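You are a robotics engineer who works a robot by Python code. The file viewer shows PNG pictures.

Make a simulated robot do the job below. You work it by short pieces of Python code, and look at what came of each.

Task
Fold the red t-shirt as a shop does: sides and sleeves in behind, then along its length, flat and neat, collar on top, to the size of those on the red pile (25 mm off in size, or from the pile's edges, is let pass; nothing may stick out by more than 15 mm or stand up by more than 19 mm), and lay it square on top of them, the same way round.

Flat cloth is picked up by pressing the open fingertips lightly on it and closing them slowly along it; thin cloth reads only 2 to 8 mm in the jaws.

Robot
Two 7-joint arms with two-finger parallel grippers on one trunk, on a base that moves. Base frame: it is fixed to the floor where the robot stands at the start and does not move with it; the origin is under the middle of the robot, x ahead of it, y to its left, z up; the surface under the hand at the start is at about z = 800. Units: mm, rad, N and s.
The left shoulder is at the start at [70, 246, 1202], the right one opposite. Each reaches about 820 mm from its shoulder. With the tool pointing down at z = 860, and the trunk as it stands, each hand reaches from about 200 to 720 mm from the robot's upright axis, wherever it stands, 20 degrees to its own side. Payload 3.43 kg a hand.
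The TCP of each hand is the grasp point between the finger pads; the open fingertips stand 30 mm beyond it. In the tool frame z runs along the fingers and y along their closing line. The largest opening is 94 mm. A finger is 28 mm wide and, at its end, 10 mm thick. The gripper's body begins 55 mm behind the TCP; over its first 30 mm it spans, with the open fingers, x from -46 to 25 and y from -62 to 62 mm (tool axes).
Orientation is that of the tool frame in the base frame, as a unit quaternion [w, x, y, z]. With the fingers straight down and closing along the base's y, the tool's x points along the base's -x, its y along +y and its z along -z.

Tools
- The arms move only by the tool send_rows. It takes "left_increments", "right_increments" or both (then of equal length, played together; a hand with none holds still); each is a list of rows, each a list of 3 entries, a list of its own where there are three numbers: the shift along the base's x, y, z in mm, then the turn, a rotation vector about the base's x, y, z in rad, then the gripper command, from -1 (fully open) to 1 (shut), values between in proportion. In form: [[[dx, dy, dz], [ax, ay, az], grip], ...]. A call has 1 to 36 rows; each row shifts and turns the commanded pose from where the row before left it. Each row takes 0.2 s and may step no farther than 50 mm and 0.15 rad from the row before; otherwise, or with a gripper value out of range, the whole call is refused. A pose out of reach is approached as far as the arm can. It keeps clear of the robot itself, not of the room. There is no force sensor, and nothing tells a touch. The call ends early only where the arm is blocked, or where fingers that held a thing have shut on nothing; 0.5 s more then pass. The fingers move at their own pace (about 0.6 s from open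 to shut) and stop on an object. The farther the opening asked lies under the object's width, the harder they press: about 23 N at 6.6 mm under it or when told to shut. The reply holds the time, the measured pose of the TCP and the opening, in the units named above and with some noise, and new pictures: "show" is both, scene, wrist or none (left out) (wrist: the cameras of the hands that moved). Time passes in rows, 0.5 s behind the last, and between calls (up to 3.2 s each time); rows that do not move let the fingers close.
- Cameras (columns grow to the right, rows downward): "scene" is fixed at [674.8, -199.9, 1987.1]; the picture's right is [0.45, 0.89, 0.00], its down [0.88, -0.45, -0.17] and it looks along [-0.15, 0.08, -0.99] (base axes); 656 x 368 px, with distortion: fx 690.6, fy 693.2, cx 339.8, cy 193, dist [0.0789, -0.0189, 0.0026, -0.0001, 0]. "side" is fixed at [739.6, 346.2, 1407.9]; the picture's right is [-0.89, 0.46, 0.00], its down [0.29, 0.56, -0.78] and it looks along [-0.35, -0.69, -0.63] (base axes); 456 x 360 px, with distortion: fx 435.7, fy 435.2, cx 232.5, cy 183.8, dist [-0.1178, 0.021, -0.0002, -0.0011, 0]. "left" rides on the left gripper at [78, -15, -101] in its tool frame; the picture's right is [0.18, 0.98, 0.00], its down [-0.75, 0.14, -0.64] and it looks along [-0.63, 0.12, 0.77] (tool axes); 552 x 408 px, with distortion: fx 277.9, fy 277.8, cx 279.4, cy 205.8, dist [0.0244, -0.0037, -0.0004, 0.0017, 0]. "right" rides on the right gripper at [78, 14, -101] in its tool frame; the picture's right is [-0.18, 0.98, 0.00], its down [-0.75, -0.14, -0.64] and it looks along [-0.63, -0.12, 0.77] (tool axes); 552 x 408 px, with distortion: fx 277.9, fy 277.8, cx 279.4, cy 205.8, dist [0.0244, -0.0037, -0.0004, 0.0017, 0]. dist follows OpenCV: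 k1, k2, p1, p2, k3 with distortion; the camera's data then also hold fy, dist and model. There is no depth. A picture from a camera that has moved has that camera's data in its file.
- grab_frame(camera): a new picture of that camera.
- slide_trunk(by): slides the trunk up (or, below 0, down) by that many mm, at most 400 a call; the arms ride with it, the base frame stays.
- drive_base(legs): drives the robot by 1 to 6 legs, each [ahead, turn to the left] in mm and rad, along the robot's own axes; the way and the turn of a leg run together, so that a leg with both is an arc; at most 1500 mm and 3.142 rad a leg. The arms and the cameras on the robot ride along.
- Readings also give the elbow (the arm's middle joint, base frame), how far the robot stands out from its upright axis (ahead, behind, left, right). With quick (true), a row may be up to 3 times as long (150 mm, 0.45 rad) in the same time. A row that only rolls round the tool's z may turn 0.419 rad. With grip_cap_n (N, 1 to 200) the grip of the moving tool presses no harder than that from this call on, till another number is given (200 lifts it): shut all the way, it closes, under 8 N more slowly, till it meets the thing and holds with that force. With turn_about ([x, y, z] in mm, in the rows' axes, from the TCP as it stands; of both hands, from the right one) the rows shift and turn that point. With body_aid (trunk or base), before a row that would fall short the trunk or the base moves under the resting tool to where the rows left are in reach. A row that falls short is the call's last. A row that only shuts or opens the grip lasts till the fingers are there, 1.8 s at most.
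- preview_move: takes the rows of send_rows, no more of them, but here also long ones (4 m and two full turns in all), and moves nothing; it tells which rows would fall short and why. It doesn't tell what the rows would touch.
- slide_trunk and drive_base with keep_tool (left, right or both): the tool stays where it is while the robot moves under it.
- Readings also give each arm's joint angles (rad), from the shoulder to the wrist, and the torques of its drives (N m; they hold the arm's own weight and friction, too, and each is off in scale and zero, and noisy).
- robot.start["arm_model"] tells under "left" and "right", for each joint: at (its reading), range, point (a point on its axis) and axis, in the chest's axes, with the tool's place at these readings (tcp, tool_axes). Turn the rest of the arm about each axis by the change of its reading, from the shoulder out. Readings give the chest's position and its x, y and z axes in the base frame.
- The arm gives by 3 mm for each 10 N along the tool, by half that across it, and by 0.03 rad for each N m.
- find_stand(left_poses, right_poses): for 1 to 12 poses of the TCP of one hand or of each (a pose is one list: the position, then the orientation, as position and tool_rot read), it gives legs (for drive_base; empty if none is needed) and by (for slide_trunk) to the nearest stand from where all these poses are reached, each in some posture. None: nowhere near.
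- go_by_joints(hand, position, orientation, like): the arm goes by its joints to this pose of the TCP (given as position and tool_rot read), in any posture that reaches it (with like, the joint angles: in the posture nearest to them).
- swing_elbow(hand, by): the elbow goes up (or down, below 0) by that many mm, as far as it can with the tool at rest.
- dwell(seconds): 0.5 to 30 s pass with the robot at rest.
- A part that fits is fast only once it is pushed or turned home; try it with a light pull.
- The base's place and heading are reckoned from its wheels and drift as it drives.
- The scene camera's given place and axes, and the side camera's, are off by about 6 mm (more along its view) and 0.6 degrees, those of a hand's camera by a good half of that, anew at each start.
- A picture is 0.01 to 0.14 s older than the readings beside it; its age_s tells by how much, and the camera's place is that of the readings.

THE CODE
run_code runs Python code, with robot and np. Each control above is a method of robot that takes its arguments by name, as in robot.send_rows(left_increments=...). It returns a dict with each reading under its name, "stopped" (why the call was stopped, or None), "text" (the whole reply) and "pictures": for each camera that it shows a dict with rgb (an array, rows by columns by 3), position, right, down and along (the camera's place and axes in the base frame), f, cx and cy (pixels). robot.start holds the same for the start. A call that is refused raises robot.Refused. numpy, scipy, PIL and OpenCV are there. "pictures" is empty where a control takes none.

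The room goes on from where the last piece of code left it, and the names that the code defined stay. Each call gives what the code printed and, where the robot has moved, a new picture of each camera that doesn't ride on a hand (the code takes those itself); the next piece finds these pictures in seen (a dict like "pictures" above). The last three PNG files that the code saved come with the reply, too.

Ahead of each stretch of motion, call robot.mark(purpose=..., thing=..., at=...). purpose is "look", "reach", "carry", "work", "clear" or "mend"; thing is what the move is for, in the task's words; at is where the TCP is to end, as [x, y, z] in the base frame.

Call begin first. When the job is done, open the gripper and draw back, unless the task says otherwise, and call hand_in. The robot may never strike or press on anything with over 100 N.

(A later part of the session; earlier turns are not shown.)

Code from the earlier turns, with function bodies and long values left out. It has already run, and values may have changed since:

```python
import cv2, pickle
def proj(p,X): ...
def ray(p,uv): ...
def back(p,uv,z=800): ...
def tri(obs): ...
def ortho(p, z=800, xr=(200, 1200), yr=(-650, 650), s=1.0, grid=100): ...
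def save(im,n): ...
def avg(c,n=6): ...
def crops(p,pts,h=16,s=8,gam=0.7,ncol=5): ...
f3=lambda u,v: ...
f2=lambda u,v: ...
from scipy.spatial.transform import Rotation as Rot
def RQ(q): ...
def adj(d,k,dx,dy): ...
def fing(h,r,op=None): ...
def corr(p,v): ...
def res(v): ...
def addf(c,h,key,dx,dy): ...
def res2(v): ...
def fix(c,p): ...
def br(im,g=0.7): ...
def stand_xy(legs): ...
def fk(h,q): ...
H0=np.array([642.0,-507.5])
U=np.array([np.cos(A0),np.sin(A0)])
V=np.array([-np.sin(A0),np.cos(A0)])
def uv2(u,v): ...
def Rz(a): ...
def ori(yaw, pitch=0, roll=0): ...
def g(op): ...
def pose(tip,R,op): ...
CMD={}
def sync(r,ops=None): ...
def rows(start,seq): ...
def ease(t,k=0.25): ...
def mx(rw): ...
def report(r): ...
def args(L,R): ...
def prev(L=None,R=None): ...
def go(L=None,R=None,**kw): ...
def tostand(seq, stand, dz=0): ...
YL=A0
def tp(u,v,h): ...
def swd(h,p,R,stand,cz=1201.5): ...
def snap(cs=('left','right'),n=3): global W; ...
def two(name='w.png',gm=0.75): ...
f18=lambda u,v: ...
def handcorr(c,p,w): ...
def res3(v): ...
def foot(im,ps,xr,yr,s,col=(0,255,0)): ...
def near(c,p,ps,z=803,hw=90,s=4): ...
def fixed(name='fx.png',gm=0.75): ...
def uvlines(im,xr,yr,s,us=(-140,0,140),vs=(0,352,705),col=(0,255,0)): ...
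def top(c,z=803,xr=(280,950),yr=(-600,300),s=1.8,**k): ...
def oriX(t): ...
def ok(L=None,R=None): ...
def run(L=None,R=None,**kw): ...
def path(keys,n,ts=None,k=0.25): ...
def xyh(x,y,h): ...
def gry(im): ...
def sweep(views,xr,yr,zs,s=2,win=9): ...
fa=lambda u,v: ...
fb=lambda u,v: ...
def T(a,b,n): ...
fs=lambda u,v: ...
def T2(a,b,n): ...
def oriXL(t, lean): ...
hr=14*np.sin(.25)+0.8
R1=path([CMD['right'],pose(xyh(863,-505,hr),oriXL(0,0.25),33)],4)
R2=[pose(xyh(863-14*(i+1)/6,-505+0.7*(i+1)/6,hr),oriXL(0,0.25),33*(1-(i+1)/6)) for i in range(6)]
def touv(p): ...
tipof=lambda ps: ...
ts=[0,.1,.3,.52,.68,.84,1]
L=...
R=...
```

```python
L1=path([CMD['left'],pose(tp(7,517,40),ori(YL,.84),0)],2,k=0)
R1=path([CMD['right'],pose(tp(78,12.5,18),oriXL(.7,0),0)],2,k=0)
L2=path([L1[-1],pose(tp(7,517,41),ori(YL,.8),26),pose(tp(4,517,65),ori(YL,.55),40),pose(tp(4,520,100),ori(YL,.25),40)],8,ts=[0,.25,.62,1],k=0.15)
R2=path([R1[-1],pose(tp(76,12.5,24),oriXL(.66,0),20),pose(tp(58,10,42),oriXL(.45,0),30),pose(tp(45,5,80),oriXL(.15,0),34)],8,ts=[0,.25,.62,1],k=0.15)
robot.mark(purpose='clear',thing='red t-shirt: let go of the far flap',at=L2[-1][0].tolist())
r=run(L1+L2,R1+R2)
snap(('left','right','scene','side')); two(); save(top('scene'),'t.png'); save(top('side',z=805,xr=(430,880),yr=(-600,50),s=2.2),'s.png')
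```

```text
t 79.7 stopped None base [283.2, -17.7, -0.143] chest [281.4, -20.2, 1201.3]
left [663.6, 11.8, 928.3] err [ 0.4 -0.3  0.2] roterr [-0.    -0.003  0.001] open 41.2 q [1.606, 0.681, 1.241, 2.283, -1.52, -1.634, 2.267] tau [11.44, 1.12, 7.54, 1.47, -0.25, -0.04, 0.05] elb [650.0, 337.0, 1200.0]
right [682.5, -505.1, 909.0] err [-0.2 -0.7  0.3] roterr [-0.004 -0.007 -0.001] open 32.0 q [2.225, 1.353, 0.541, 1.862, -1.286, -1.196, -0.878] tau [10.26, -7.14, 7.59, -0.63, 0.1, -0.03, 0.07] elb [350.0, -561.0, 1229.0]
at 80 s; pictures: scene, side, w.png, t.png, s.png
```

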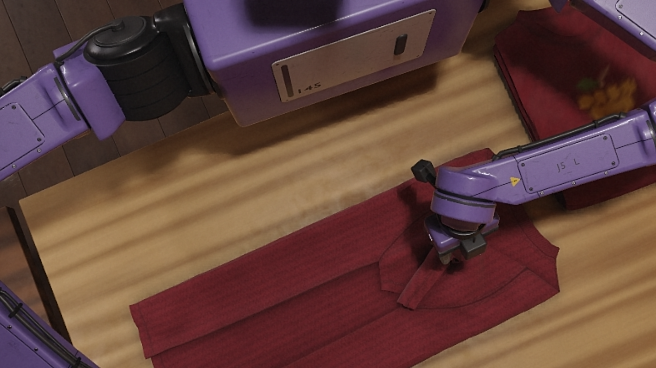

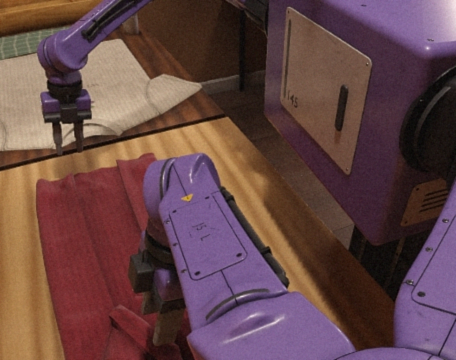

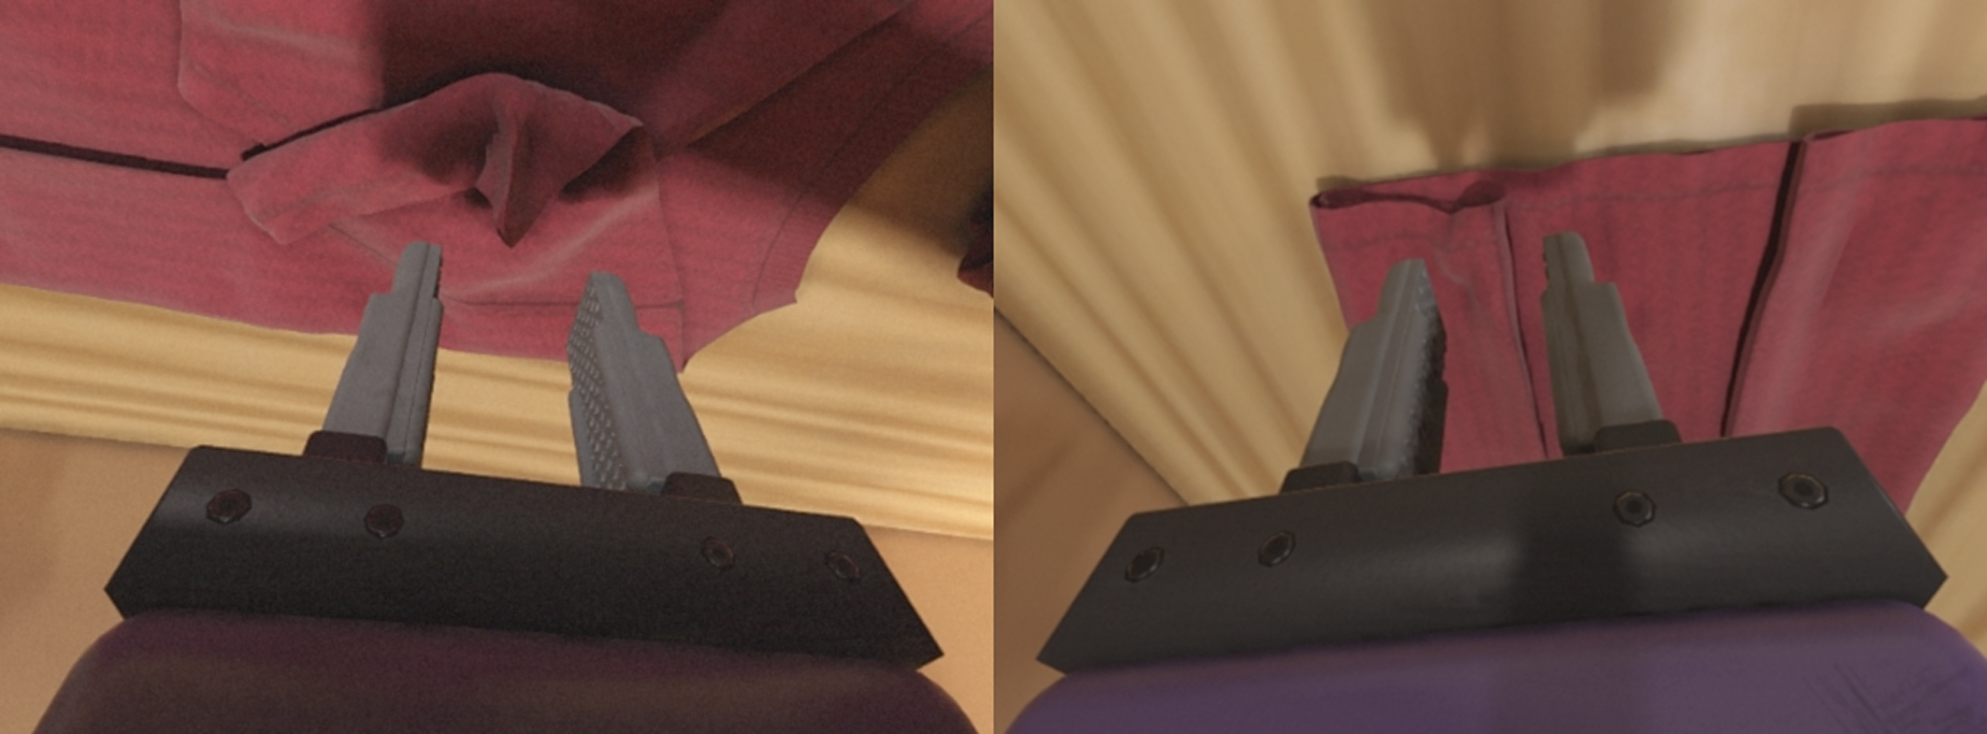

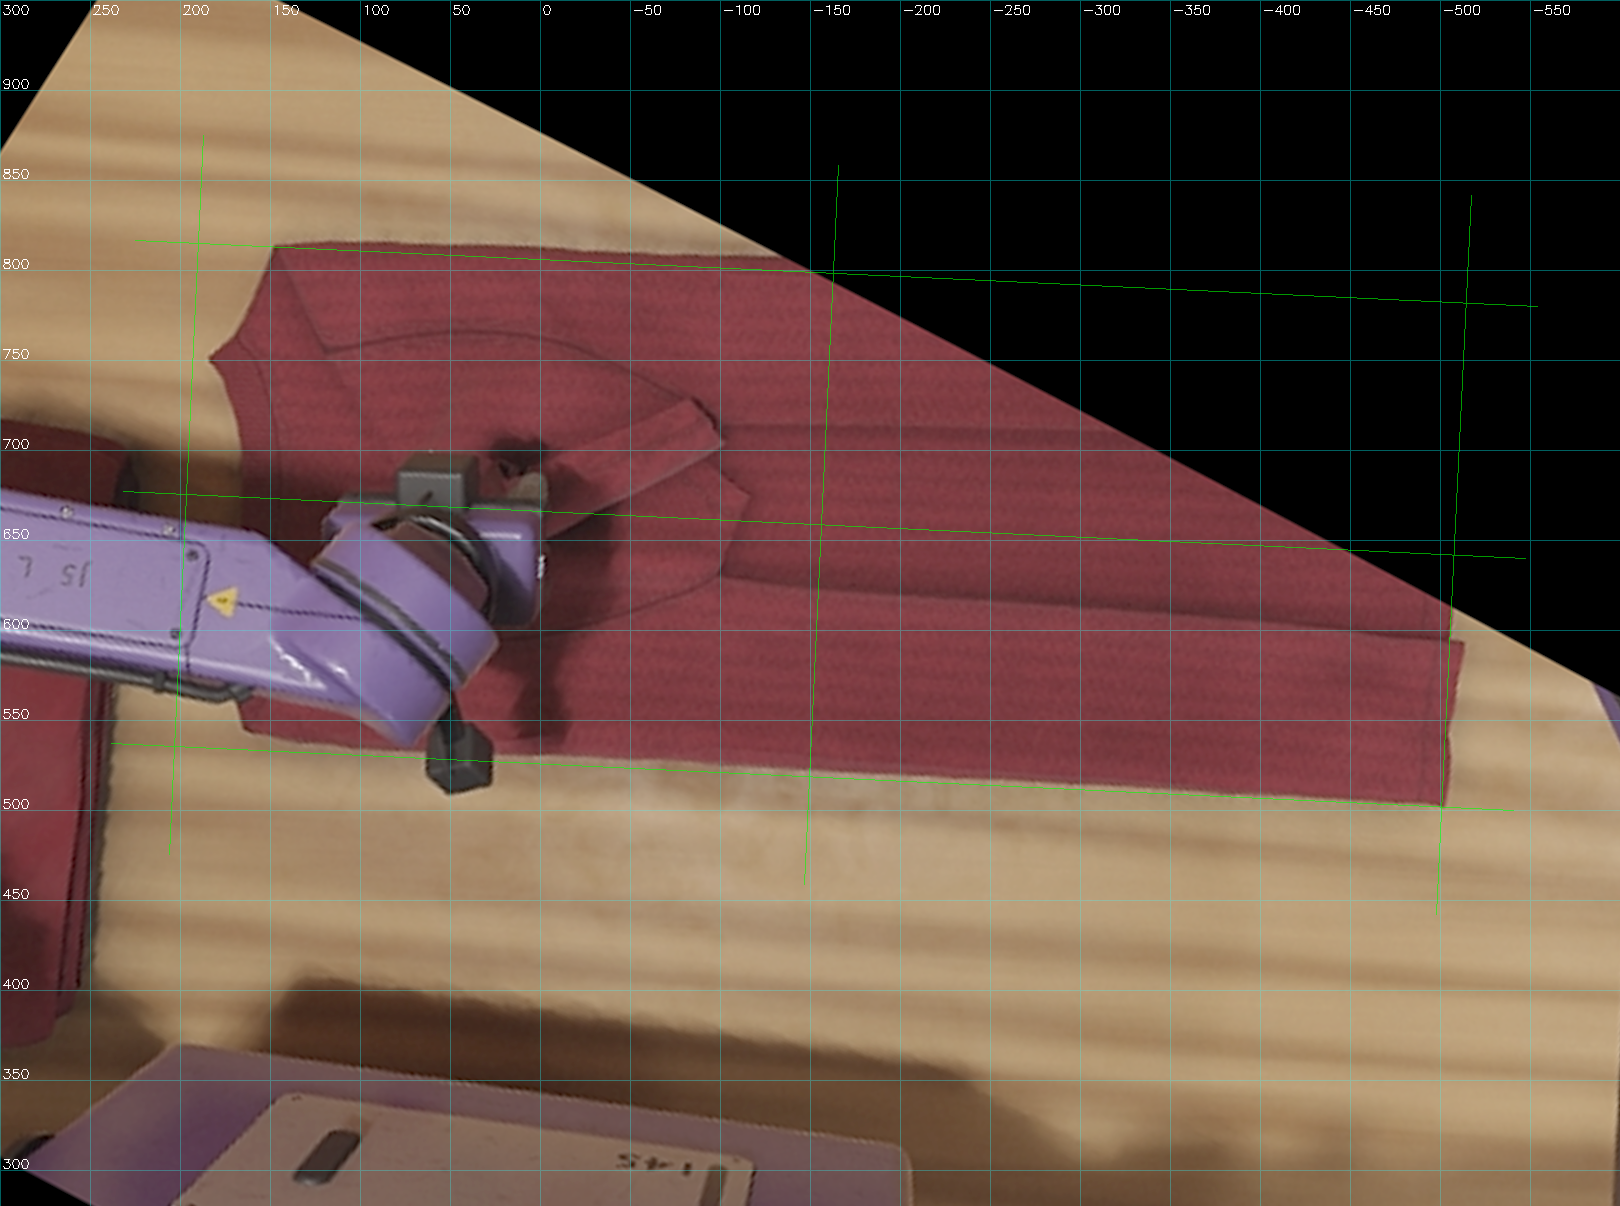

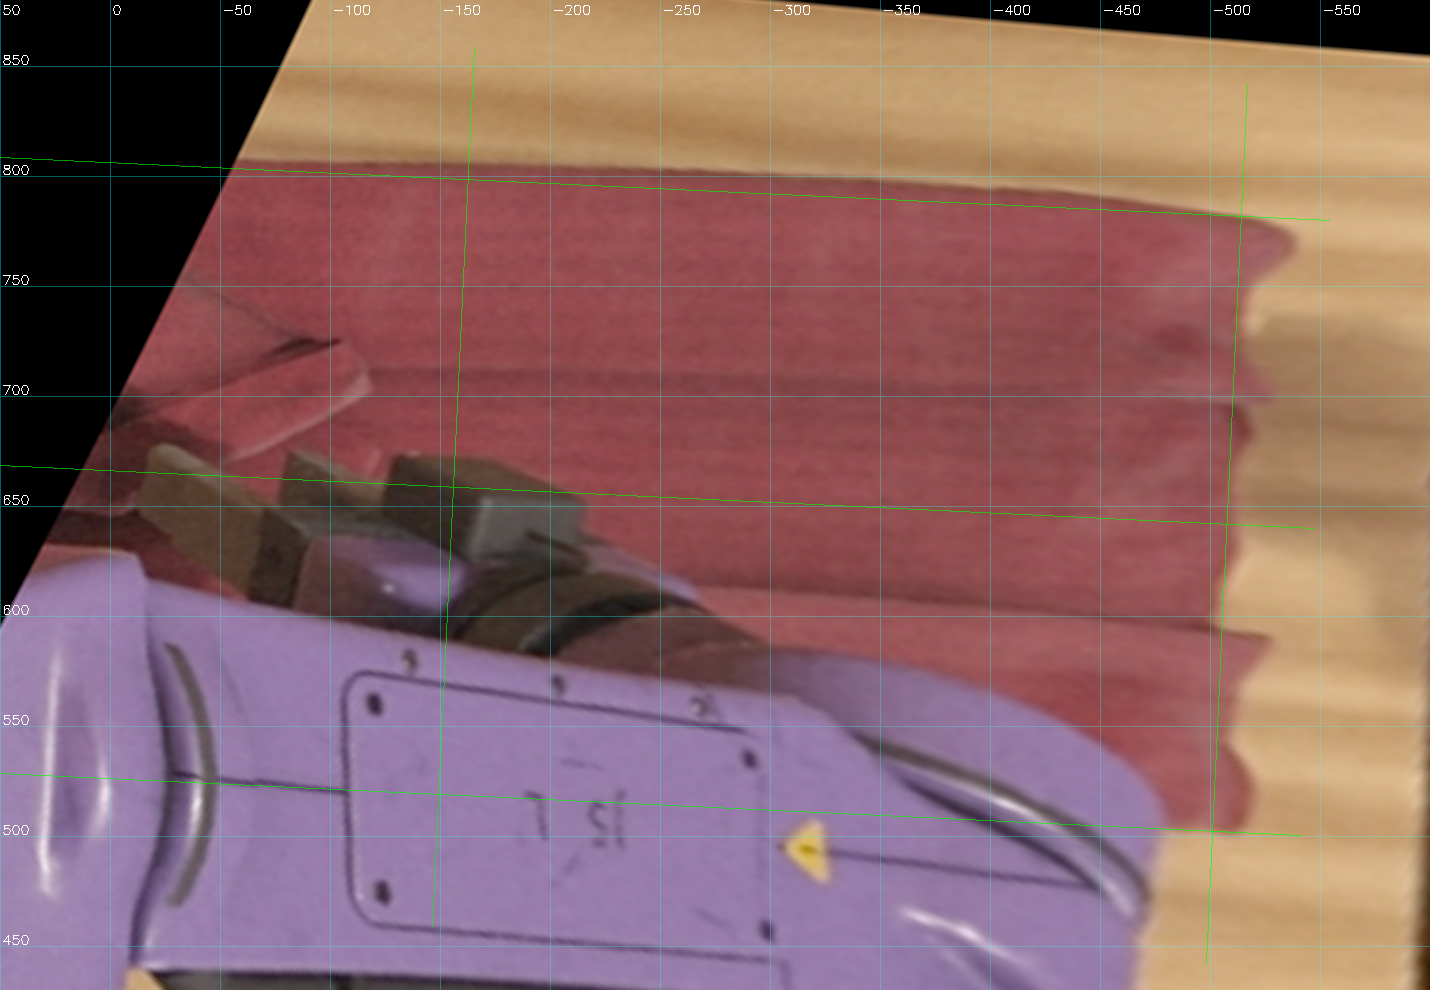

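```python
W['scene']=fix('scene',avg('scene',8)); W['left']=fix('left',avg('left',6))
sc=W['scene']; lf=W['left']
im=cv2.resize(br(sc['rgb'][230:320,400:510],0.5),None,fx=10,fy=10,interpolation=cv2.INTER_CUBIC)
for nm,uv,col in[('tip',(513,248),(0,255,0)),('crest',(503,108),(255,255,0)),('slo',(283,245),(0,255,255))]:
  for h in range(15,60,10):
    X=back(lf,f18(*uv),799+h)[0]; q=(proj(sc,X)-[400,230]+.5)*10; cv2.circle(im,tuple(q.round().astype(int).tolist()),2,col,-1); cv2.putText(im,str(h),(int(q[0])+6,int(q[1])),0,.4,col); print(nm,h,np.round(X))
save(im,'sc.png')
save(cv2.resize(br(lf['rgb'][20:220,100:420],0.6),None,fx=4,fy=4,interpolation=cv2.INTER_CUBIC),'l.png')
```

```text
tip 15 [725.  20. 814.]
tip 25 [717.  19. 824.]
tip 35 [708.  18. 834.]
tip 45 [700.  17. 844.]
tip 55 [691.  16. 854.]
crest 15 [659.   7. 814.]
crest 25 [654.   6. 824.]
crest 35 [649.   6. 834.]
crest 45 [644.   6. 844.]
crest 55 [639.   5. 854.]
slo 15 [743. -93. 814.]
slo 25 [734. -88. 824.]
slo 35 [724. -83. 834.]
slo 45 [715. -78. 844.]
slo 55 [705. -73. 854.]
at 80 s; pictures: sc.png, l.png
```

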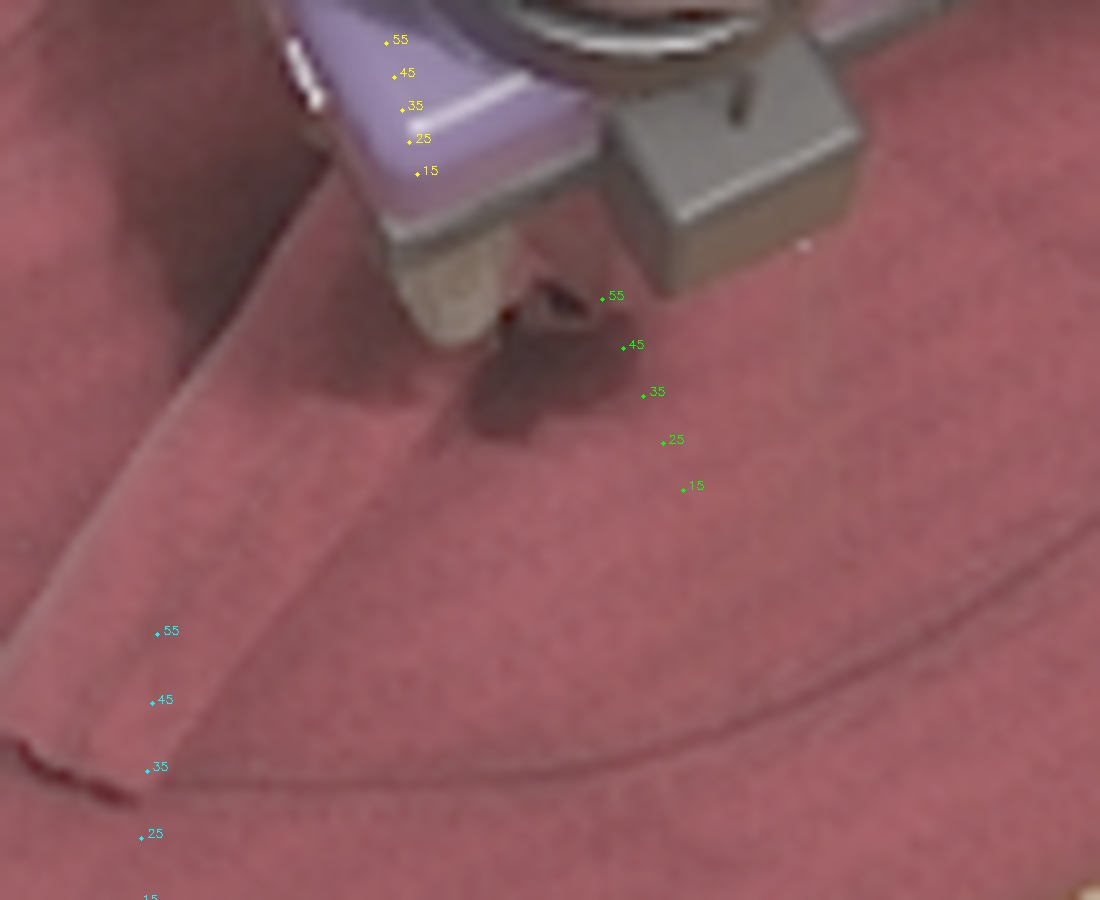

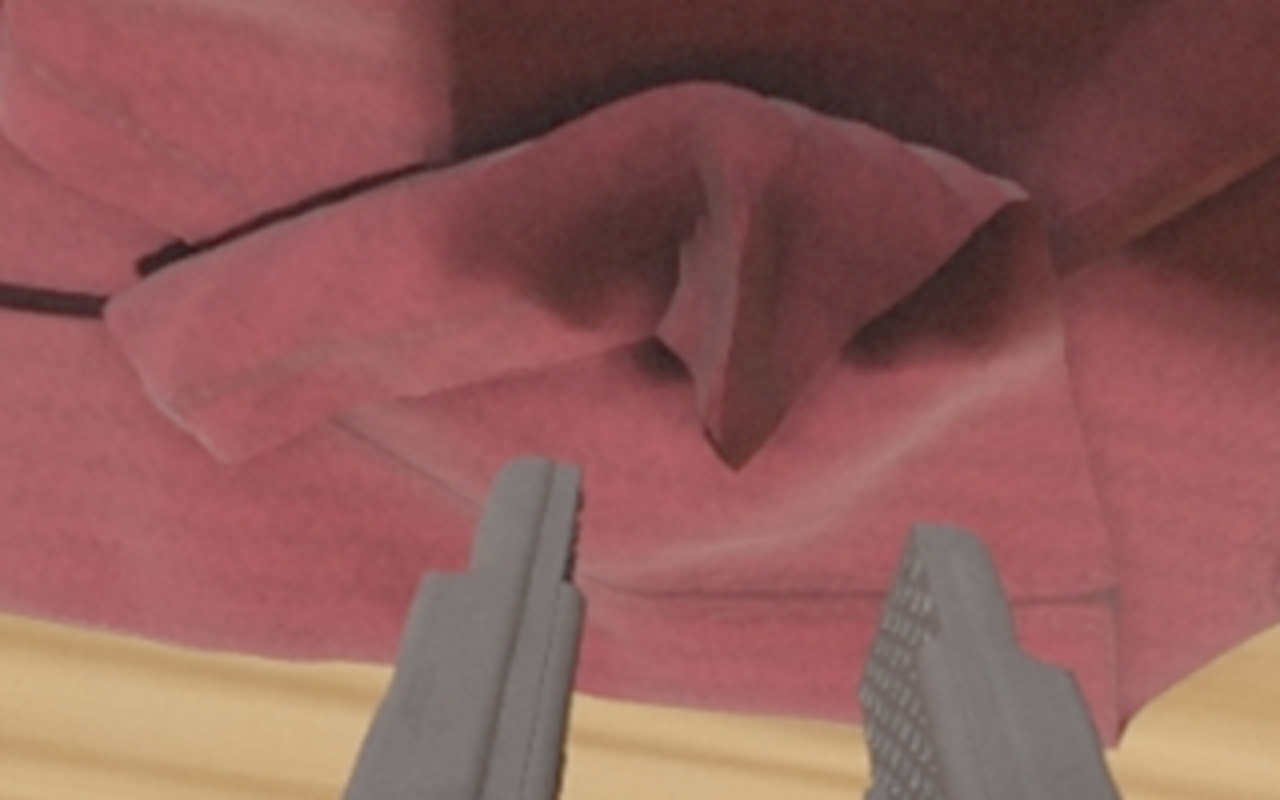

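```python
L1=path([CMD['left'],pose(xyh(697,16,72),ori(YL,-0.15),30),pose(xyh(697,16,35),ori(YL,-0.35),28)],7,ts=[0,.55,1])
L2=[pose(xyh(697,16,35),ori(YL,-0.35),o) for o in(20,11,0,0)]
robot.mark(purpose='mend',thing='red t-shirt: far sleeve tip lies turned back',at=L2[-1][0].tolist())
r=run(L1+L2)
snap(('left','right','scene','side')); two()
```

```text
t 83.1 stopped None base [283.3, -17.7, -0.143] chest [281.5, -20.1, 1201.1]
left [707.1, 15.4, 862.2] err [-0.2 -0.1  0. ] roterr [-0.001 -0.002 -0.001] open 1.7 q [1.414, 0.574, 1.309, 1.676, -0.92, -1.639, 1.649] tau [13.69, 0.44, 8.19, 1.03, 0.38, 0.03, 0.06] elb [658.0, 308.0, 1153.0]
right [682.7, -504.9, 908.9] err [-0.  -0.5  0.2] roterr [-0.004 -0.007 -0.001] open 32.0 q [2.227, 1.353, 0.541, 1.862, -1.286, -1.197, -0.876] tau [9.74, -6.94, 7.53, -0.38, 0.04, 0.09, 0.04] elb [350.0, -561.0, 1228.0]
at 83 s; pictures: scene, side, w.png
```

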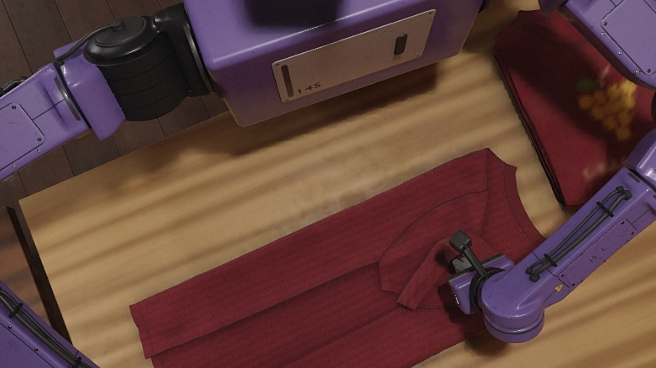

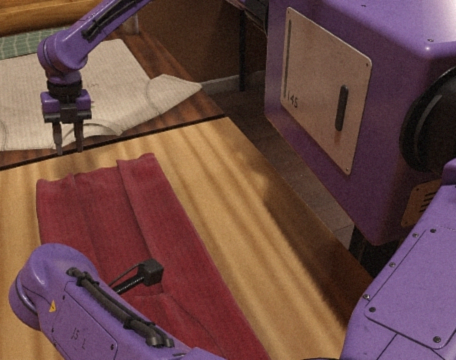

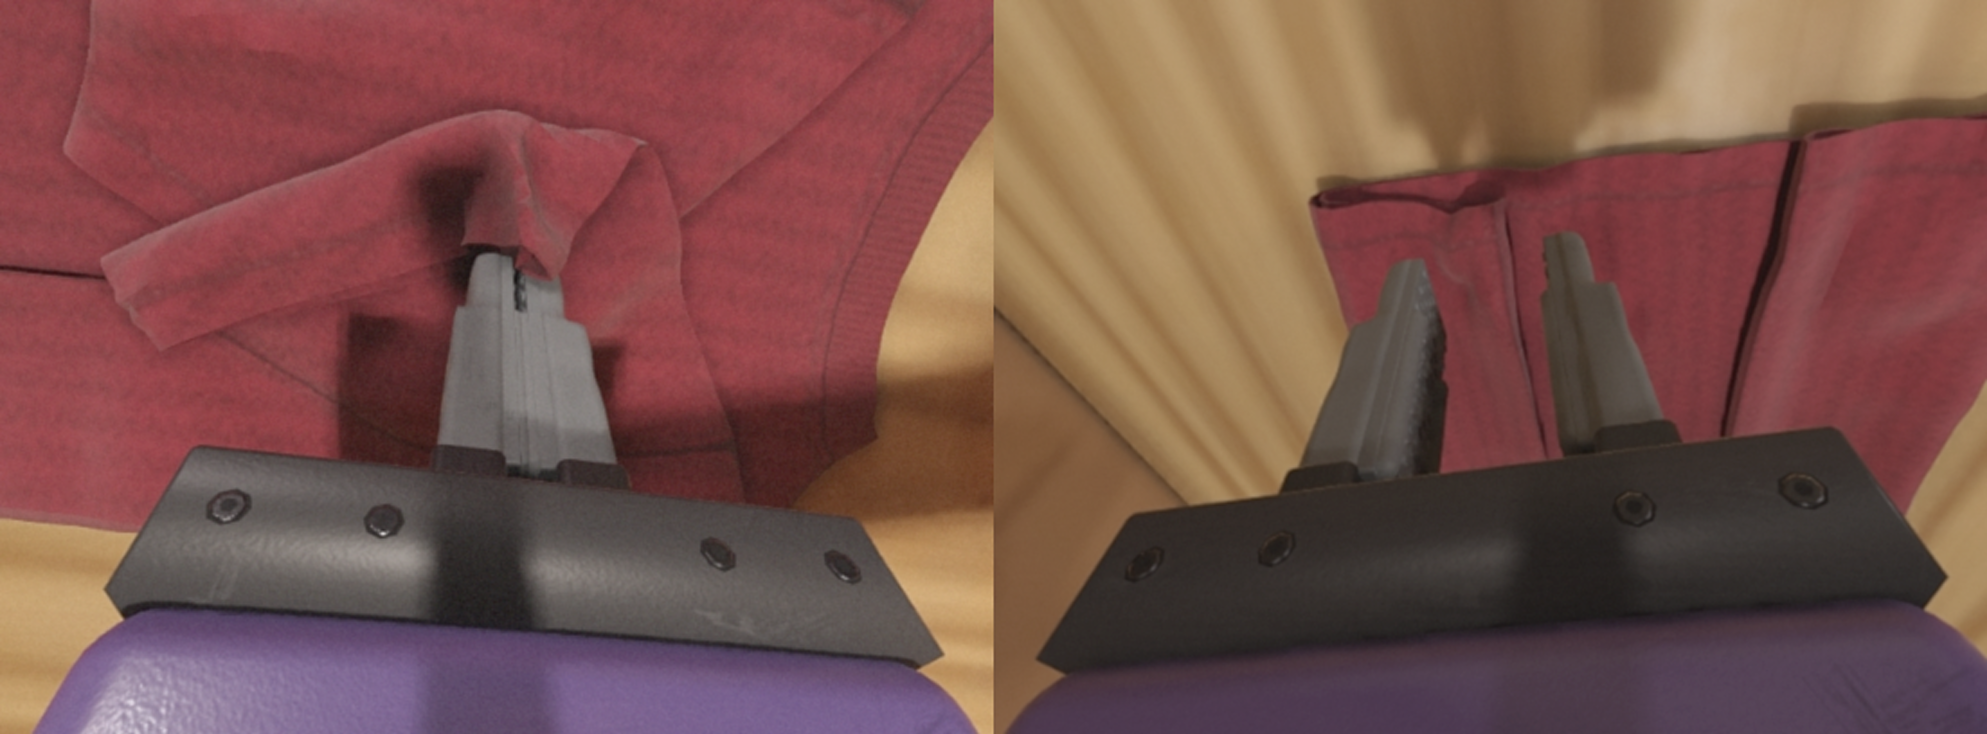

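```python
L=path([CMD['left'],pose(xyh(684,16,58),ori(YL,-0.1),0),pose(xyh(652,16,62),ori(YL,0.22),0),pose(xyh(622,16,38),ori(YL,0.5),0)],8,ts=[0,.3,.65,1])
robot.mark(purpose='mend',thing='red t-shirt: far sleeve tip lies turned back',at=L[-1][0].tolist())
r=run(L)
snap(('left','right','scene','side')); two(); save(top('scene'),'t.png')
```

```text
{'left_increments': (np.float64(20.7), np.float64(0.155))} every row is in reach
Traceback (most recent call last):
  File "code46", line 4, in <module>
    r=run(L)
  File "code22", line 8, in run
    assert ok(L,R),'not sent'
           ~~^^^^^
AssertionError: not sent
at 83 s; pictures: scene, side
```

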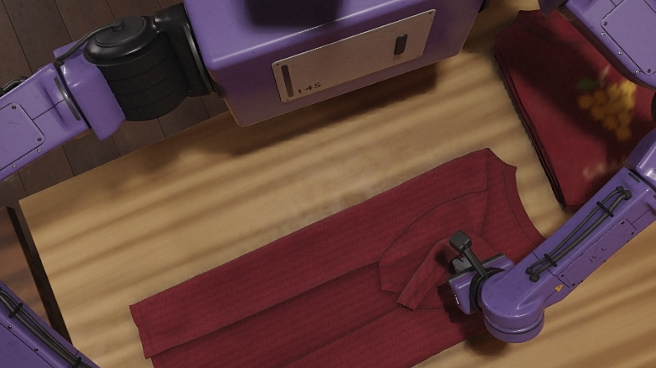

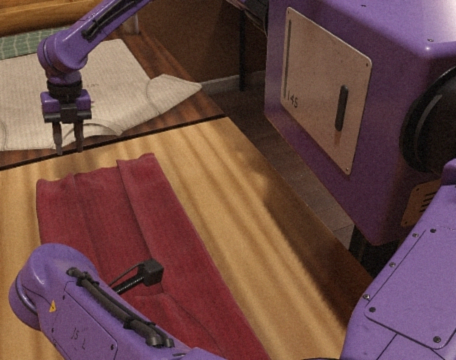

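```python
L=path([CMD['left'],pose(xyh(684,16,58),ori(YL,-0.1),0),pose(xyh(652,16,62),ori(YL,0.22),0),pose(xyh(622,16,38),ori(YL,0.5),0)],9,ts=[0,.3,.65,1])
robot.mark(purpose='mend',thing='red t-shirt: far sleeve tip lies turned back',at=L[-1][0].tolist())
r=run(L)
snap(('left','right','scene','side')); two(); save(top('scene'),'t.png')
```

```text
t 85.5 stopped None base [283.3, -17.7, -0.143] chest [281.5, -20.2, 1202.3]
left [607.8, 16.4, 863.2] err [ 0.2 -0.3 -0.1] roterr [-0.004 -0.005 -0.001] open 1.7 q [1.442, 0.527, 1.002, 2.384, -1.997, -1.827, 2.749] tau [8.99, 0.92, 6.08, 3.23, -0.37, -0.37, 0.08] elb [661.0, 298.0, 1153.0]
right [682.7, -505.0, 908.9] err [-0.  -0.6  0.2] roterr [-0.004 -0.007 -0.001] open 32.0 q [2.224, 1.351, 0.541, 1.861, -1.288, -1.192, -0.878] tau [9.56, -7.53, 7.52, -0.52, -0.01, 0.14, 0.0] elb [350.0, -561.0, 1230.0]
at 86 s; pictures: scene, side, w.png, t.png
```

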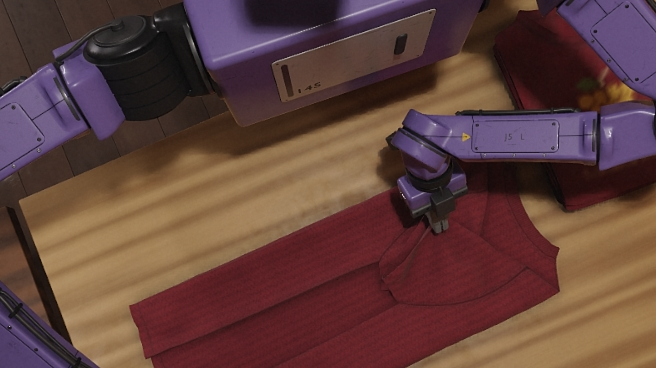

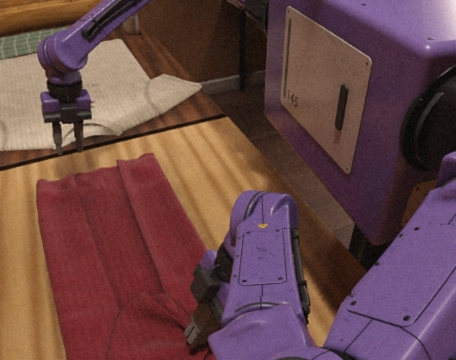

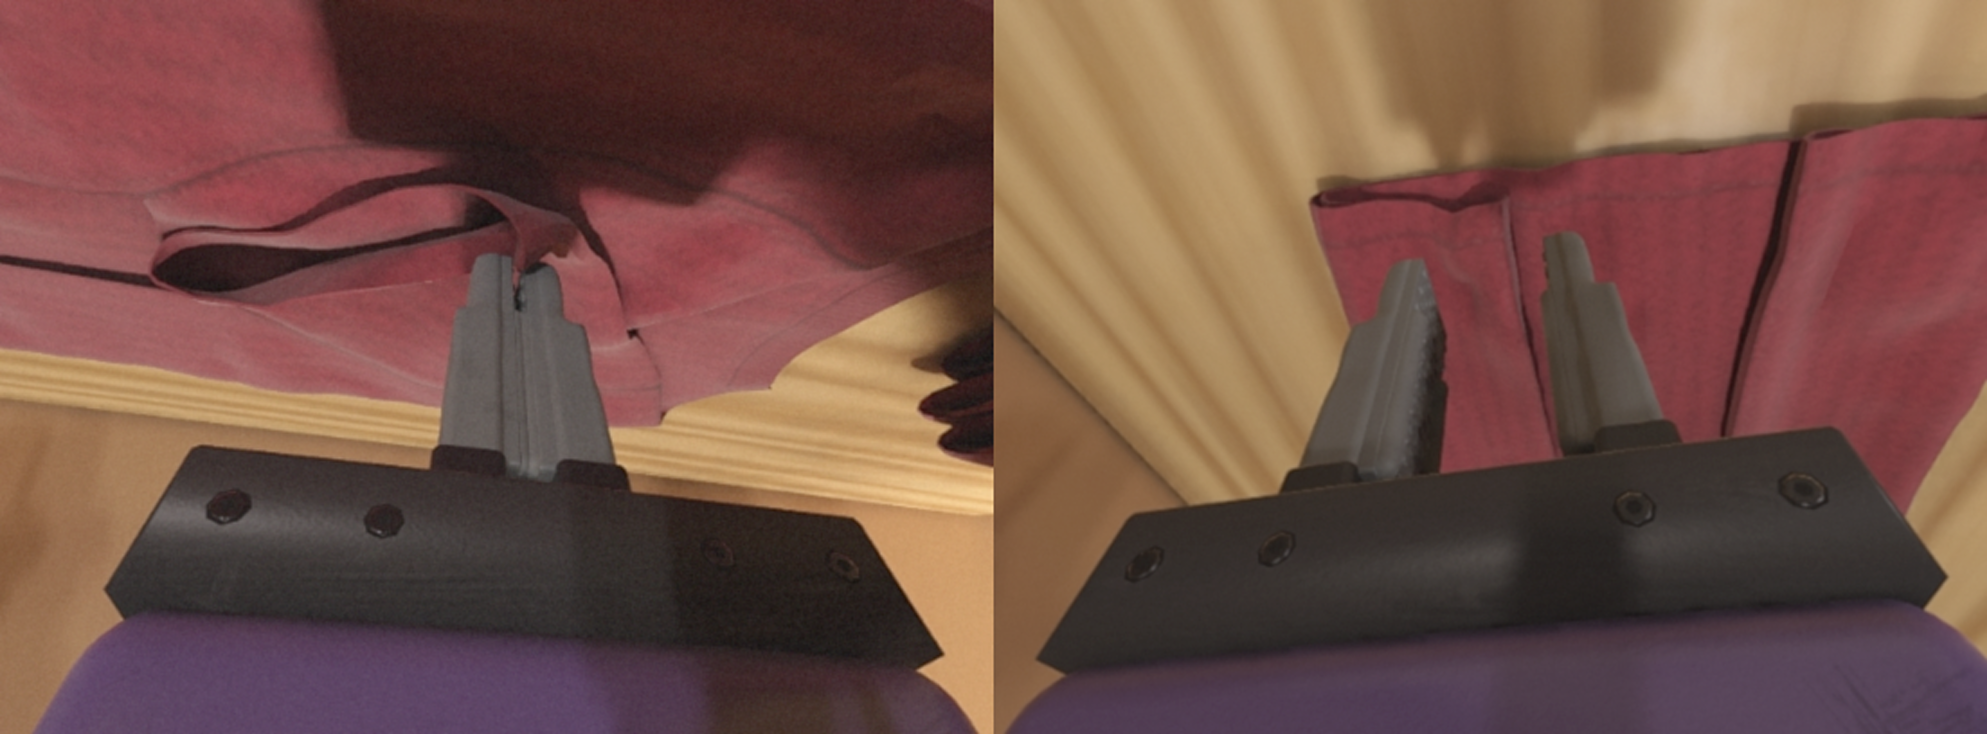

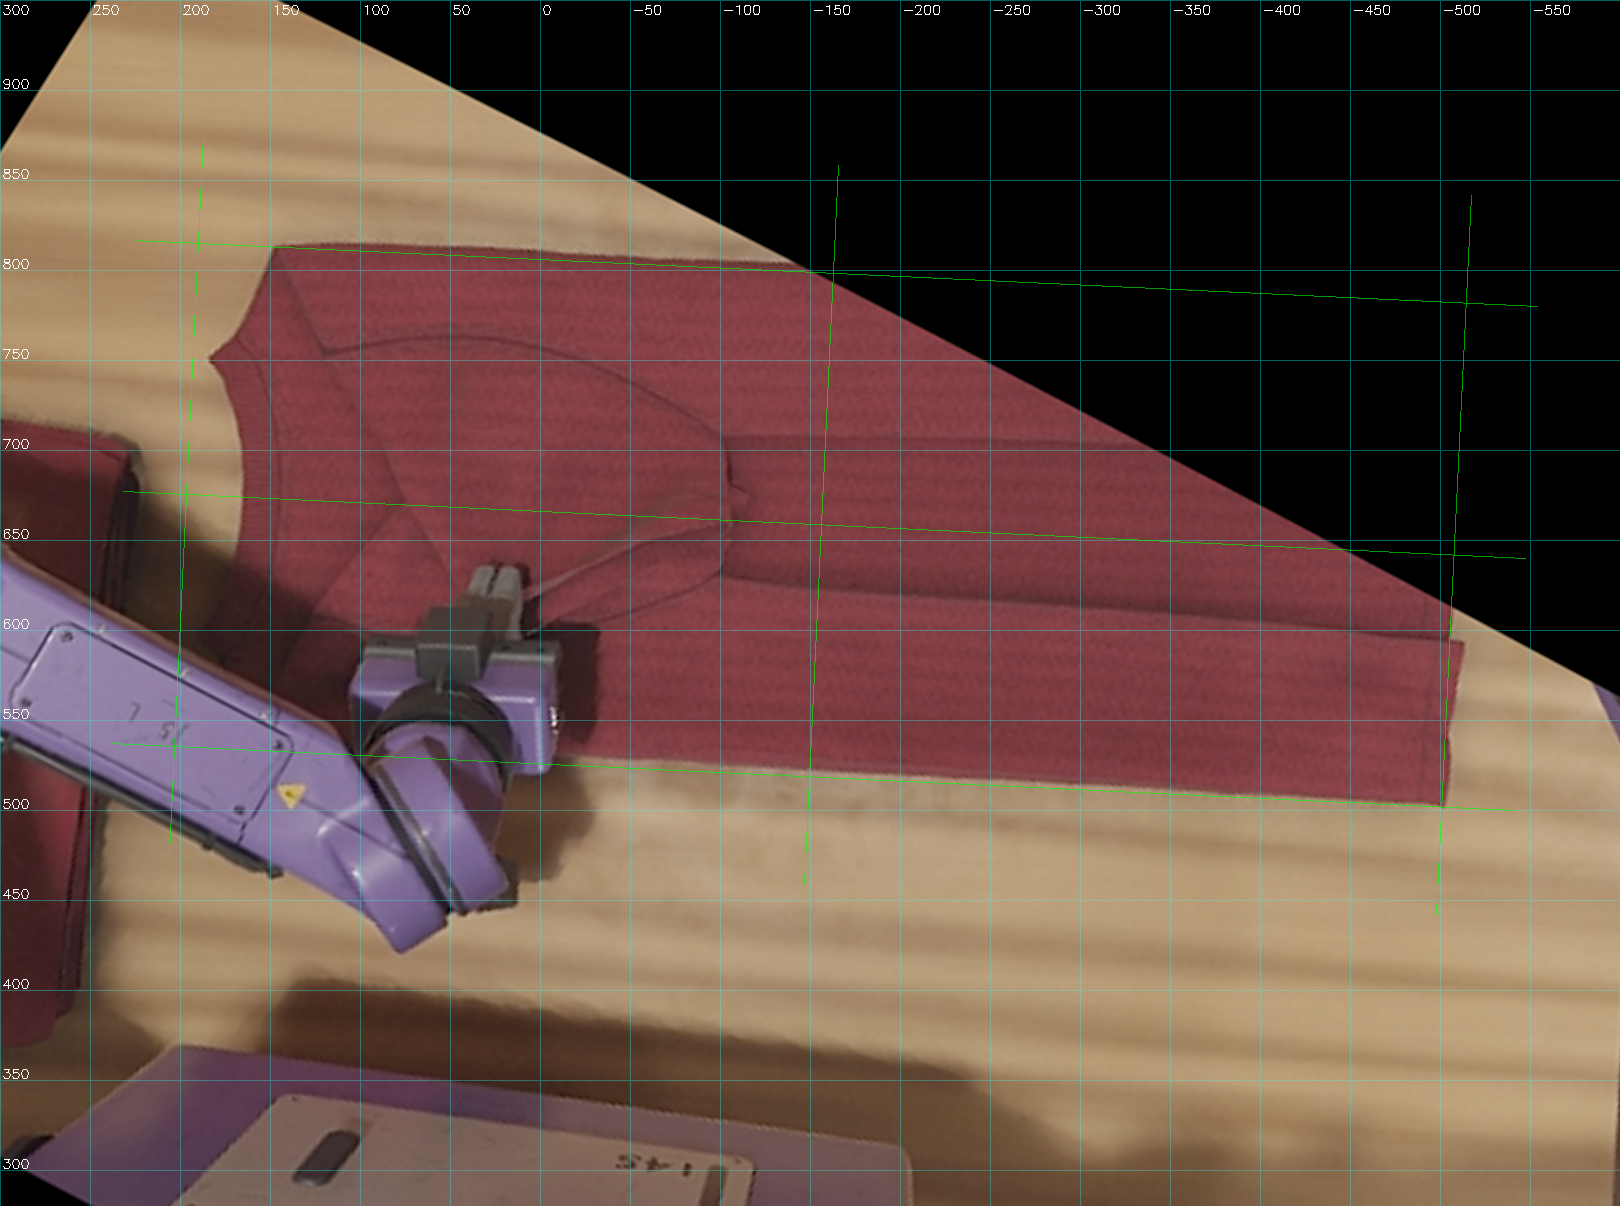

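```python
def edge_x(y): return 253.5+(y+594)*0.048
def colclear(s):
    c=np.array([[-52,125],[-52,-125],[-185,125],[-185,-125]]); R=Rz(s[2]).as_matrix()[:2,:2]; q=c@R.T+np.array(s[:2])
    return min(edge_x(y)-x for x,y in q)
def oriV(t,lean=0,yaw=YL):  # closing along the shirt; t>0: fingers lean toward +v; lean>0: fingers lean toward +u
    return Rot.from_rotvec(np.r_[t*U,0])*ori(yaw,lean)
print(oriV(.5).apply([0,0,1]))
def rel(p,s): return Rz(-s[2]).apply(p-np.array([s[0],s[1],0]))
out=[]
for asg in('Lnear','Lfar'):
  un={'left':-104,'right':102} if asg=='Lnear' else {'left':102,'right':-104}
  for cz in(1201.5,1140):
   for x in range(150,290,10):
    for y in range(-260,-80,10):
      def marg(th,poses):
        s=(x,y,th)
        if colclear(s)<22: return -999
        m=999
        for h in un:
          for v,hh,t in poses:
            p,R,_=pose(tp(un[h],v,hh),oriV(t),0); d=swd(h,p,R,s,cz); m=min(m,620-d,(d-265)*2,rel(p,s)[0]-240)
        return m
      a=max((marg(th,[(25,5,0),(230,190,0)]),th) for th in np.arange(-0.9,0.21,0.05))
      if a[0]<0: continue
      b=max((marg(th,[(230,190,0),(345,290,0),(645,25,-0.15)]),th) for th in np.arange(0,1.11,0.05))
      out.append((round(min(a[0],b[0])),asg,cz,x,y,round(float(a[1]),2),round(float(b[1]),2)))
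out.sort(reverse=True)
for asg in('Lnear','Lfar'):
  for cz in(1201.5,1140): print(*[o for o in out if o[1]==asg and o[2]==cz][:5],sep='\n')
```

```text
[ 0.02271626  0.47888706 -0.87758256]
(-9, 'Lnear', 1201.5, 250, -90, -0.45, 0.3)
(-9, 'Lnear', 1201.5, 230, -90, -0.5, 0.35)
(-10, 'Lnear', 1201.5, 240, -100, -0.5, 0.35)
(-11, 'Lnear', 1201.5, 220, -100, -0.45, 0.4)
(-12, 'Lnear', 1201.5, 240, -90, -0.5, 0.35)
(1, 'Lnear', 1140, 210, -90, -0.45, 0.4)
(-1, 'Lnear', 1140, 200, -100, -0.4, 0.45)
(-2, 'Lnear', 1140, 240, -90, -0.5, 0.3)
(-3, 'Lnear', 1140, 230, -90, -0.5, 0.35)
(-3, 'Lnear', 1140, 220, -90, -0.45, 0.35)
(-14, 'Lfar', 1201.5, 210, -120, -0.75, 0.0)
(-14, 'Lfar', 1201.5, 210, -130, -0.75, 0.05)
(-17, 'Lfar', 1201.5, 210, -140, -0.75, 0.1)
(-18, 'Lfar', 1201.5, 220, -150, -0.65, 0.1)
(-19, 'Lfar', 1201.5, 200, -120, -0.85, 0.0)
(-2, 'Lfar', 1140, 230, -140, -0.6, 0.05)
(-6, 'Lfar', 1140, 230, -150, -0.6, 0.1)
(-6, 'Lfar', 1140, 220, -130, -0.65, 0.0)
(-6, 'Lfar', 1140, 220, -140, -0.65, 0.05)
(-7, 'Lfar', 1140, 220, -150, -0.65, 0.1)
at 86 s; pictures: none, as the robot has not moved
```

```python
def wr(p,R): return p-R.apply([0,0,190])
def margins(S_,cz,items):
    # S_: N x 3 stands; items: list of (hand, pose)
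    m=np.full(len(S_),999.); c,s=np.cos(S_[:,2]),np.sin(S_[:,2])
    for h,(p,R,_) in items:
        w=wr(p,R); sy=246.3 if h=='left' else -246.3
        sx_=S_[:,0]+70*c-sy*s; sy_=S_[:,1]+70*s+sy*c
        d=np.sqrt((w[0]-sx_)**2+(w[1]-sy_)**2+(w[2]-cz)**2)
        ah=(w[0]-S_[:,0])*c+(w[1]-S_[:,1])*s
        m=np.minimum.reduce([m,620-d,(d-265)*2,ah-200])
    for cx,cy in[(-52,125),(-52,-125),(-185,125),(-185,-125)]:
        qx=S_[:,0]+cx*c-cy*s; qy=S_[:,1]+cx*s+cy*c; m=np.where(edge_x(qy)-qx<22,-999,m)
    return m
G=np.array([(x,y,th) for x in range(120,300,10) for y in range(-280,60,10) for th in np.arange(-0.9,0.9,0.05)])
def arc(S_,a,t):
    h=S_[:,2]; return np.c_[S_[:,0]+a/t*(np.sin(h+t)-np.sin(h)),S_[:,1]-a/t*(np.cos(h+t)-np.cos(h)),h+t]
for asg in('Lnear','Lfar'):
  nh,fh=('left','right') if asg=='Lnear' else ('right','left')
  for cz in(1201.5,1140):
    res_=[]
    for vm,hm in[(200,165),(270,230),(345,290),(420,230)]:
      def it(v,hh,t,ln,lf): return [(nh,pose(tp(-106,v,hh),oriV(t,ln),0)),(fh,pose(tp(106,v,hh),oriV(t,lf),0))]
      mid=it(vm,hm,-0.1,0.2,0.4); ma=margins(G,cz,it(25,5,0,0.1,0.25)+mid); ok_=ma>0; Ga=G[ok_]; ma=ma[ok_]
      for a in(-100,-50,0,50,100):
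        for t in np.arange(0.3,1.3,0.1):
          Gb=arc(Ga,a,t); m=np.minimum(ma,margins(Gb,cz,mid+it(345,290,-.15,.2,.4)+it(645,25,-0.35,0.2,0.4))); i=m.argmax() if len(m) else None
          if i is not None: res_.append((round(m[i]),vm,np.round(Ga[i],2).tolist(),a,round(float(t),1),np.round(Gb[i],2).tolist()))
    res_.sort(reverse=True); print(asg,cz,*res_[:4],sep='\n  ')
```

```text
Lnear
  1201.5
  (31, 345, [170.0, -180.0, -0.25], 0, 1.2, [170.0, -180.0, 0.95])
  (28, 345, [190.0, -160.0, -0.3], 0, 1.1, [190.0, -160.0, 0.8])
  (26, 345, [210.0, -160.0, -0.25], -50, 1.2, [165.8, -176.13, 0.95])
  (24, 345, [220.0, -170.0, -0.2], -50, 1.1, [175.36, -186.29, 0.9])
Lnear
  1140
  (45, 345, [210.0, -160.0, -0.3], -50, 1.2, [165.05, -173.91, 0.9])
  (43, 345, [250.0, -140.0, -0.3], -100, 1.2, [160.1, -167.81, 0.9])
  (42, 345, [230.0, -160.0, -0.25], -50, 1.1, [184.61, -174.04, 0.85])
  (39, 345, [260.0, -160.0, -0.15], -100, 1.1, [172.47, -197.01, 0.95])
Lfar
  1201.5
  (23, 345, [180.0, -100.0, -0.9], 0, 1.2, [180.0, -100.0, 0.3])
  (21, 345, [190.0, -80.0, -0.9], 0, 1.1, [190.0, -80.0, 0.2])
  (18, 345, [160.0, -100.0, -0.9], 50, 1.2, [204.95, -113.91, 0.3])
  (16, 345, [190.0, -90.0, -0.9], 50, 1.1, [234.64, -106.29, 0.2])
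Lfar
  1140
  (40, 345, [180.0, -90.0, -0.9], 50, 1.2, [224.95, -103.91, 0.3])
  (37, 345, [200.0, -90.0, -0.85], 50, 1.1, [245.39, -104.04, 0.25])
  (35, 345, [200.0, -90.0, -0.85], 0, 1.1, [200.0, -90.0, 0.25])
  (35, 345, [160.0, -110.0, -0.85], 100, 1.2, [251.18, -133.28, 0.35])
at 86 s; pictures: none, as the robot has not moved
```

```python
SA=(181,-165,-0.28); SB=(181,-165,0.84)
def pair(v,hh,t,ln,lf,op): return pose(tp(-106,v,hh),oriV(t,ln),op),pose(tp(106,v,hh),oriV(t,lf),op)
seqA=[pair(27,110,0,.1,.25,40),pair(27,7,0,.1,.25,40),pair(47,7,0,.1,.25,0),pair(120,85,0,.15,.3,0),pair(230,190,-.05,.2,.38,0),pair(330,275,-.1,.2,.4,0)]
seqB=[seqA[-1],pair(420,215,-.2,.2,.4,0),pair(520,125,-.3,.2,.35,0),pair(620,30,-.4,.15,.25,0),pair(670,40,-.2,.15,.25,30)]
rel0=[pose(xyh(622,16,39),ori(YL,0.48),24),pose(xyh(615,10,75),ori(YL,0.3),34)]
LA=tostand([s[0] for s in seqA],SA); RA=tostand([s[1] for s in seqA],SA)
LB=tostand([s[0] for s in seqB],SB); RB=tostand([s[1] for s in seqB],SB)
def between(pr,th0,th1,n=6): return [(tostand([pr[0]],(SA[0],SA[1],t))[0],tostand([pr[1]],(SA[0],SA[1],t))[0]) for t in np.linspace(th0,th1,n)[1:-1]]
bt=between(seqA[-1],SA[2],SB[2])
prev(rel0+LA+[b[0] for b in bt]+LB,[CMD['right']]*2+RA+[b[1] for b in bt]+RB)
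print(np.round(LA[0][0]),np.round(RA[0][0]))
```

```text
{'left_increments': (np.float64(299.8), np.float64(0.242)), 'right_increments': (np.float64(315.3), np.float64(1.439))} left hand would fall short: row 4, 13 (row 4: the arm would meet the robot's body; short by 17.0 mm and 0.0 rad; another posture of the arm reaches the last pose; with body_aid the robot looks for a place from which the rows are in reach)
[ 674. -279.  939.] [ 881. -261.  938.]
at 86 s; pictures: scene, side
```

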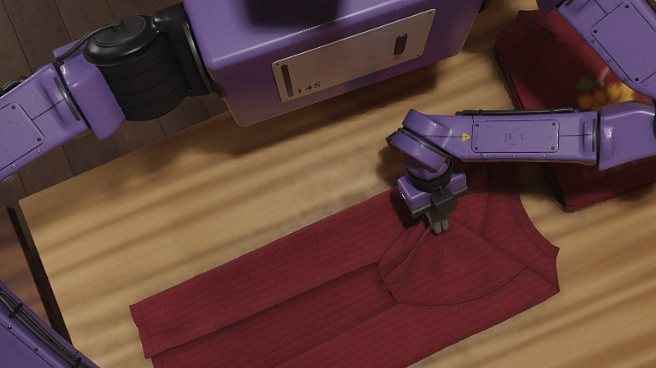

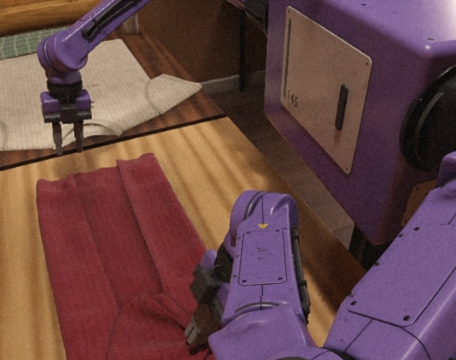

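```python
def trial(SA,SB,lnA=.1,lfA=.25,show=True):
    seqA=[pair(27,110,0,lnA,lfA,40),pair(27,7,0,lnA,lfA,40),pair(47,7,0,lnA,lfA,0),pair(120,85,0,.15,.3,0),pair(230,190,-.05,.2,.38,0),pair(330,275,-.1,.2,.4,0)]
    seqB=[seqA[-1],pair(420,215,-.2,.2,.4,0),pair(520,125,-.3,.2,.35,0),pair(620,30,-.4,.15,.25,0),pair(670,40,-.2,.15,.25,30)]
    Ls=rel0+tostand([s[0] for s in seqA],SA); Rs=[CMD['right']]*2+tostand([s[1] for s in seqA],SA)
    for f in np.linspace(0,1,6)[1:-1]:
        s=np.array(SA)*(1-f)+np.array(SB)*f; Ls+=tostand([seqA[-1][0]],s); Rs+=tostand([seqA[-1][1]],s)
    Ls+=tostand([s[0] for s in seqB],SB); Rs+=tostand([s[1] for s in seqB],SB)
    t=robot.preview_move(**args(Ls,Rs))['text']; print(SA,SB,t[:330]); return t
for SA_,SB_ in [((181,-165,-0.4),(181,-165,0.75)),((181,-190,-0.28),(181,-190,0.8)),((181,-190,-0.35),(181,-190,0.75)),((195,-185,-0.35),(195,-185,0.7)),((200,-200,-0.28),(200,-200,0.7)),((200,-165,-0.42),(200,-165,0.68))]:
    trial(SA_,SB_)
```

```text
(181, -165, -0.4) (181, -165, 0.75) right hand would fall short: row 8 (row 8: the arm would meet the robot's body; short by 11.0 mm and 0.0 rad; another posture of the arm reaches the last pose; with body_aid the robot looks for a place from which the rows are in reach)
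(181, -190, -0.28) (181, -190, 0.8) every row is in reach
(181, -190, -0.35) (181, -190, 0.75) right hand would fall short: row 8, 16, 17 (row 8: the arm would meet the robot's body; short by 11.0 mm and 0.0 rad; the last pose is in reach with the trunk moved by -50.0 mm; with body_aid the robot looks for a place from which the rows are in reach)
(195, -185, -0.35) (195, -185, 0.7) right hand would fall short: row 16, 17 (row 16: the arm is stretched; short by 11.0 mm and 0.017 rad; the last pose is in reach with the trunk moved by -100.0 mm; with body_aid the robot looks for a place from which the rows are in reach)
(200, -200, -0.28) (200, -200, 0.7) right hand would fall short: row 16, 17 (row 16: the arm is stretched; short by 21.0 mm and 0.017 rad; no clear posture reaches the last pose from here; it does with the base 100.0 mm ahead and 0.0 to the left; it does with the tool turned by [0.332, -0.384, 0.122] rad about the base axes; with body_aid the robot looks for a pla
(200, -165, -0.42) (200, -165, 0.68) left hand would fall short: row 8 (row 8: joint 4 at its end (1 is at the shoulder); short by 17.0 mm and 0.0 rad; another posture of the arm reaches the last pose; with body_aid the robot looks for a place from which the rows are in reach)
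at 86 s; pictures: scene, side
```

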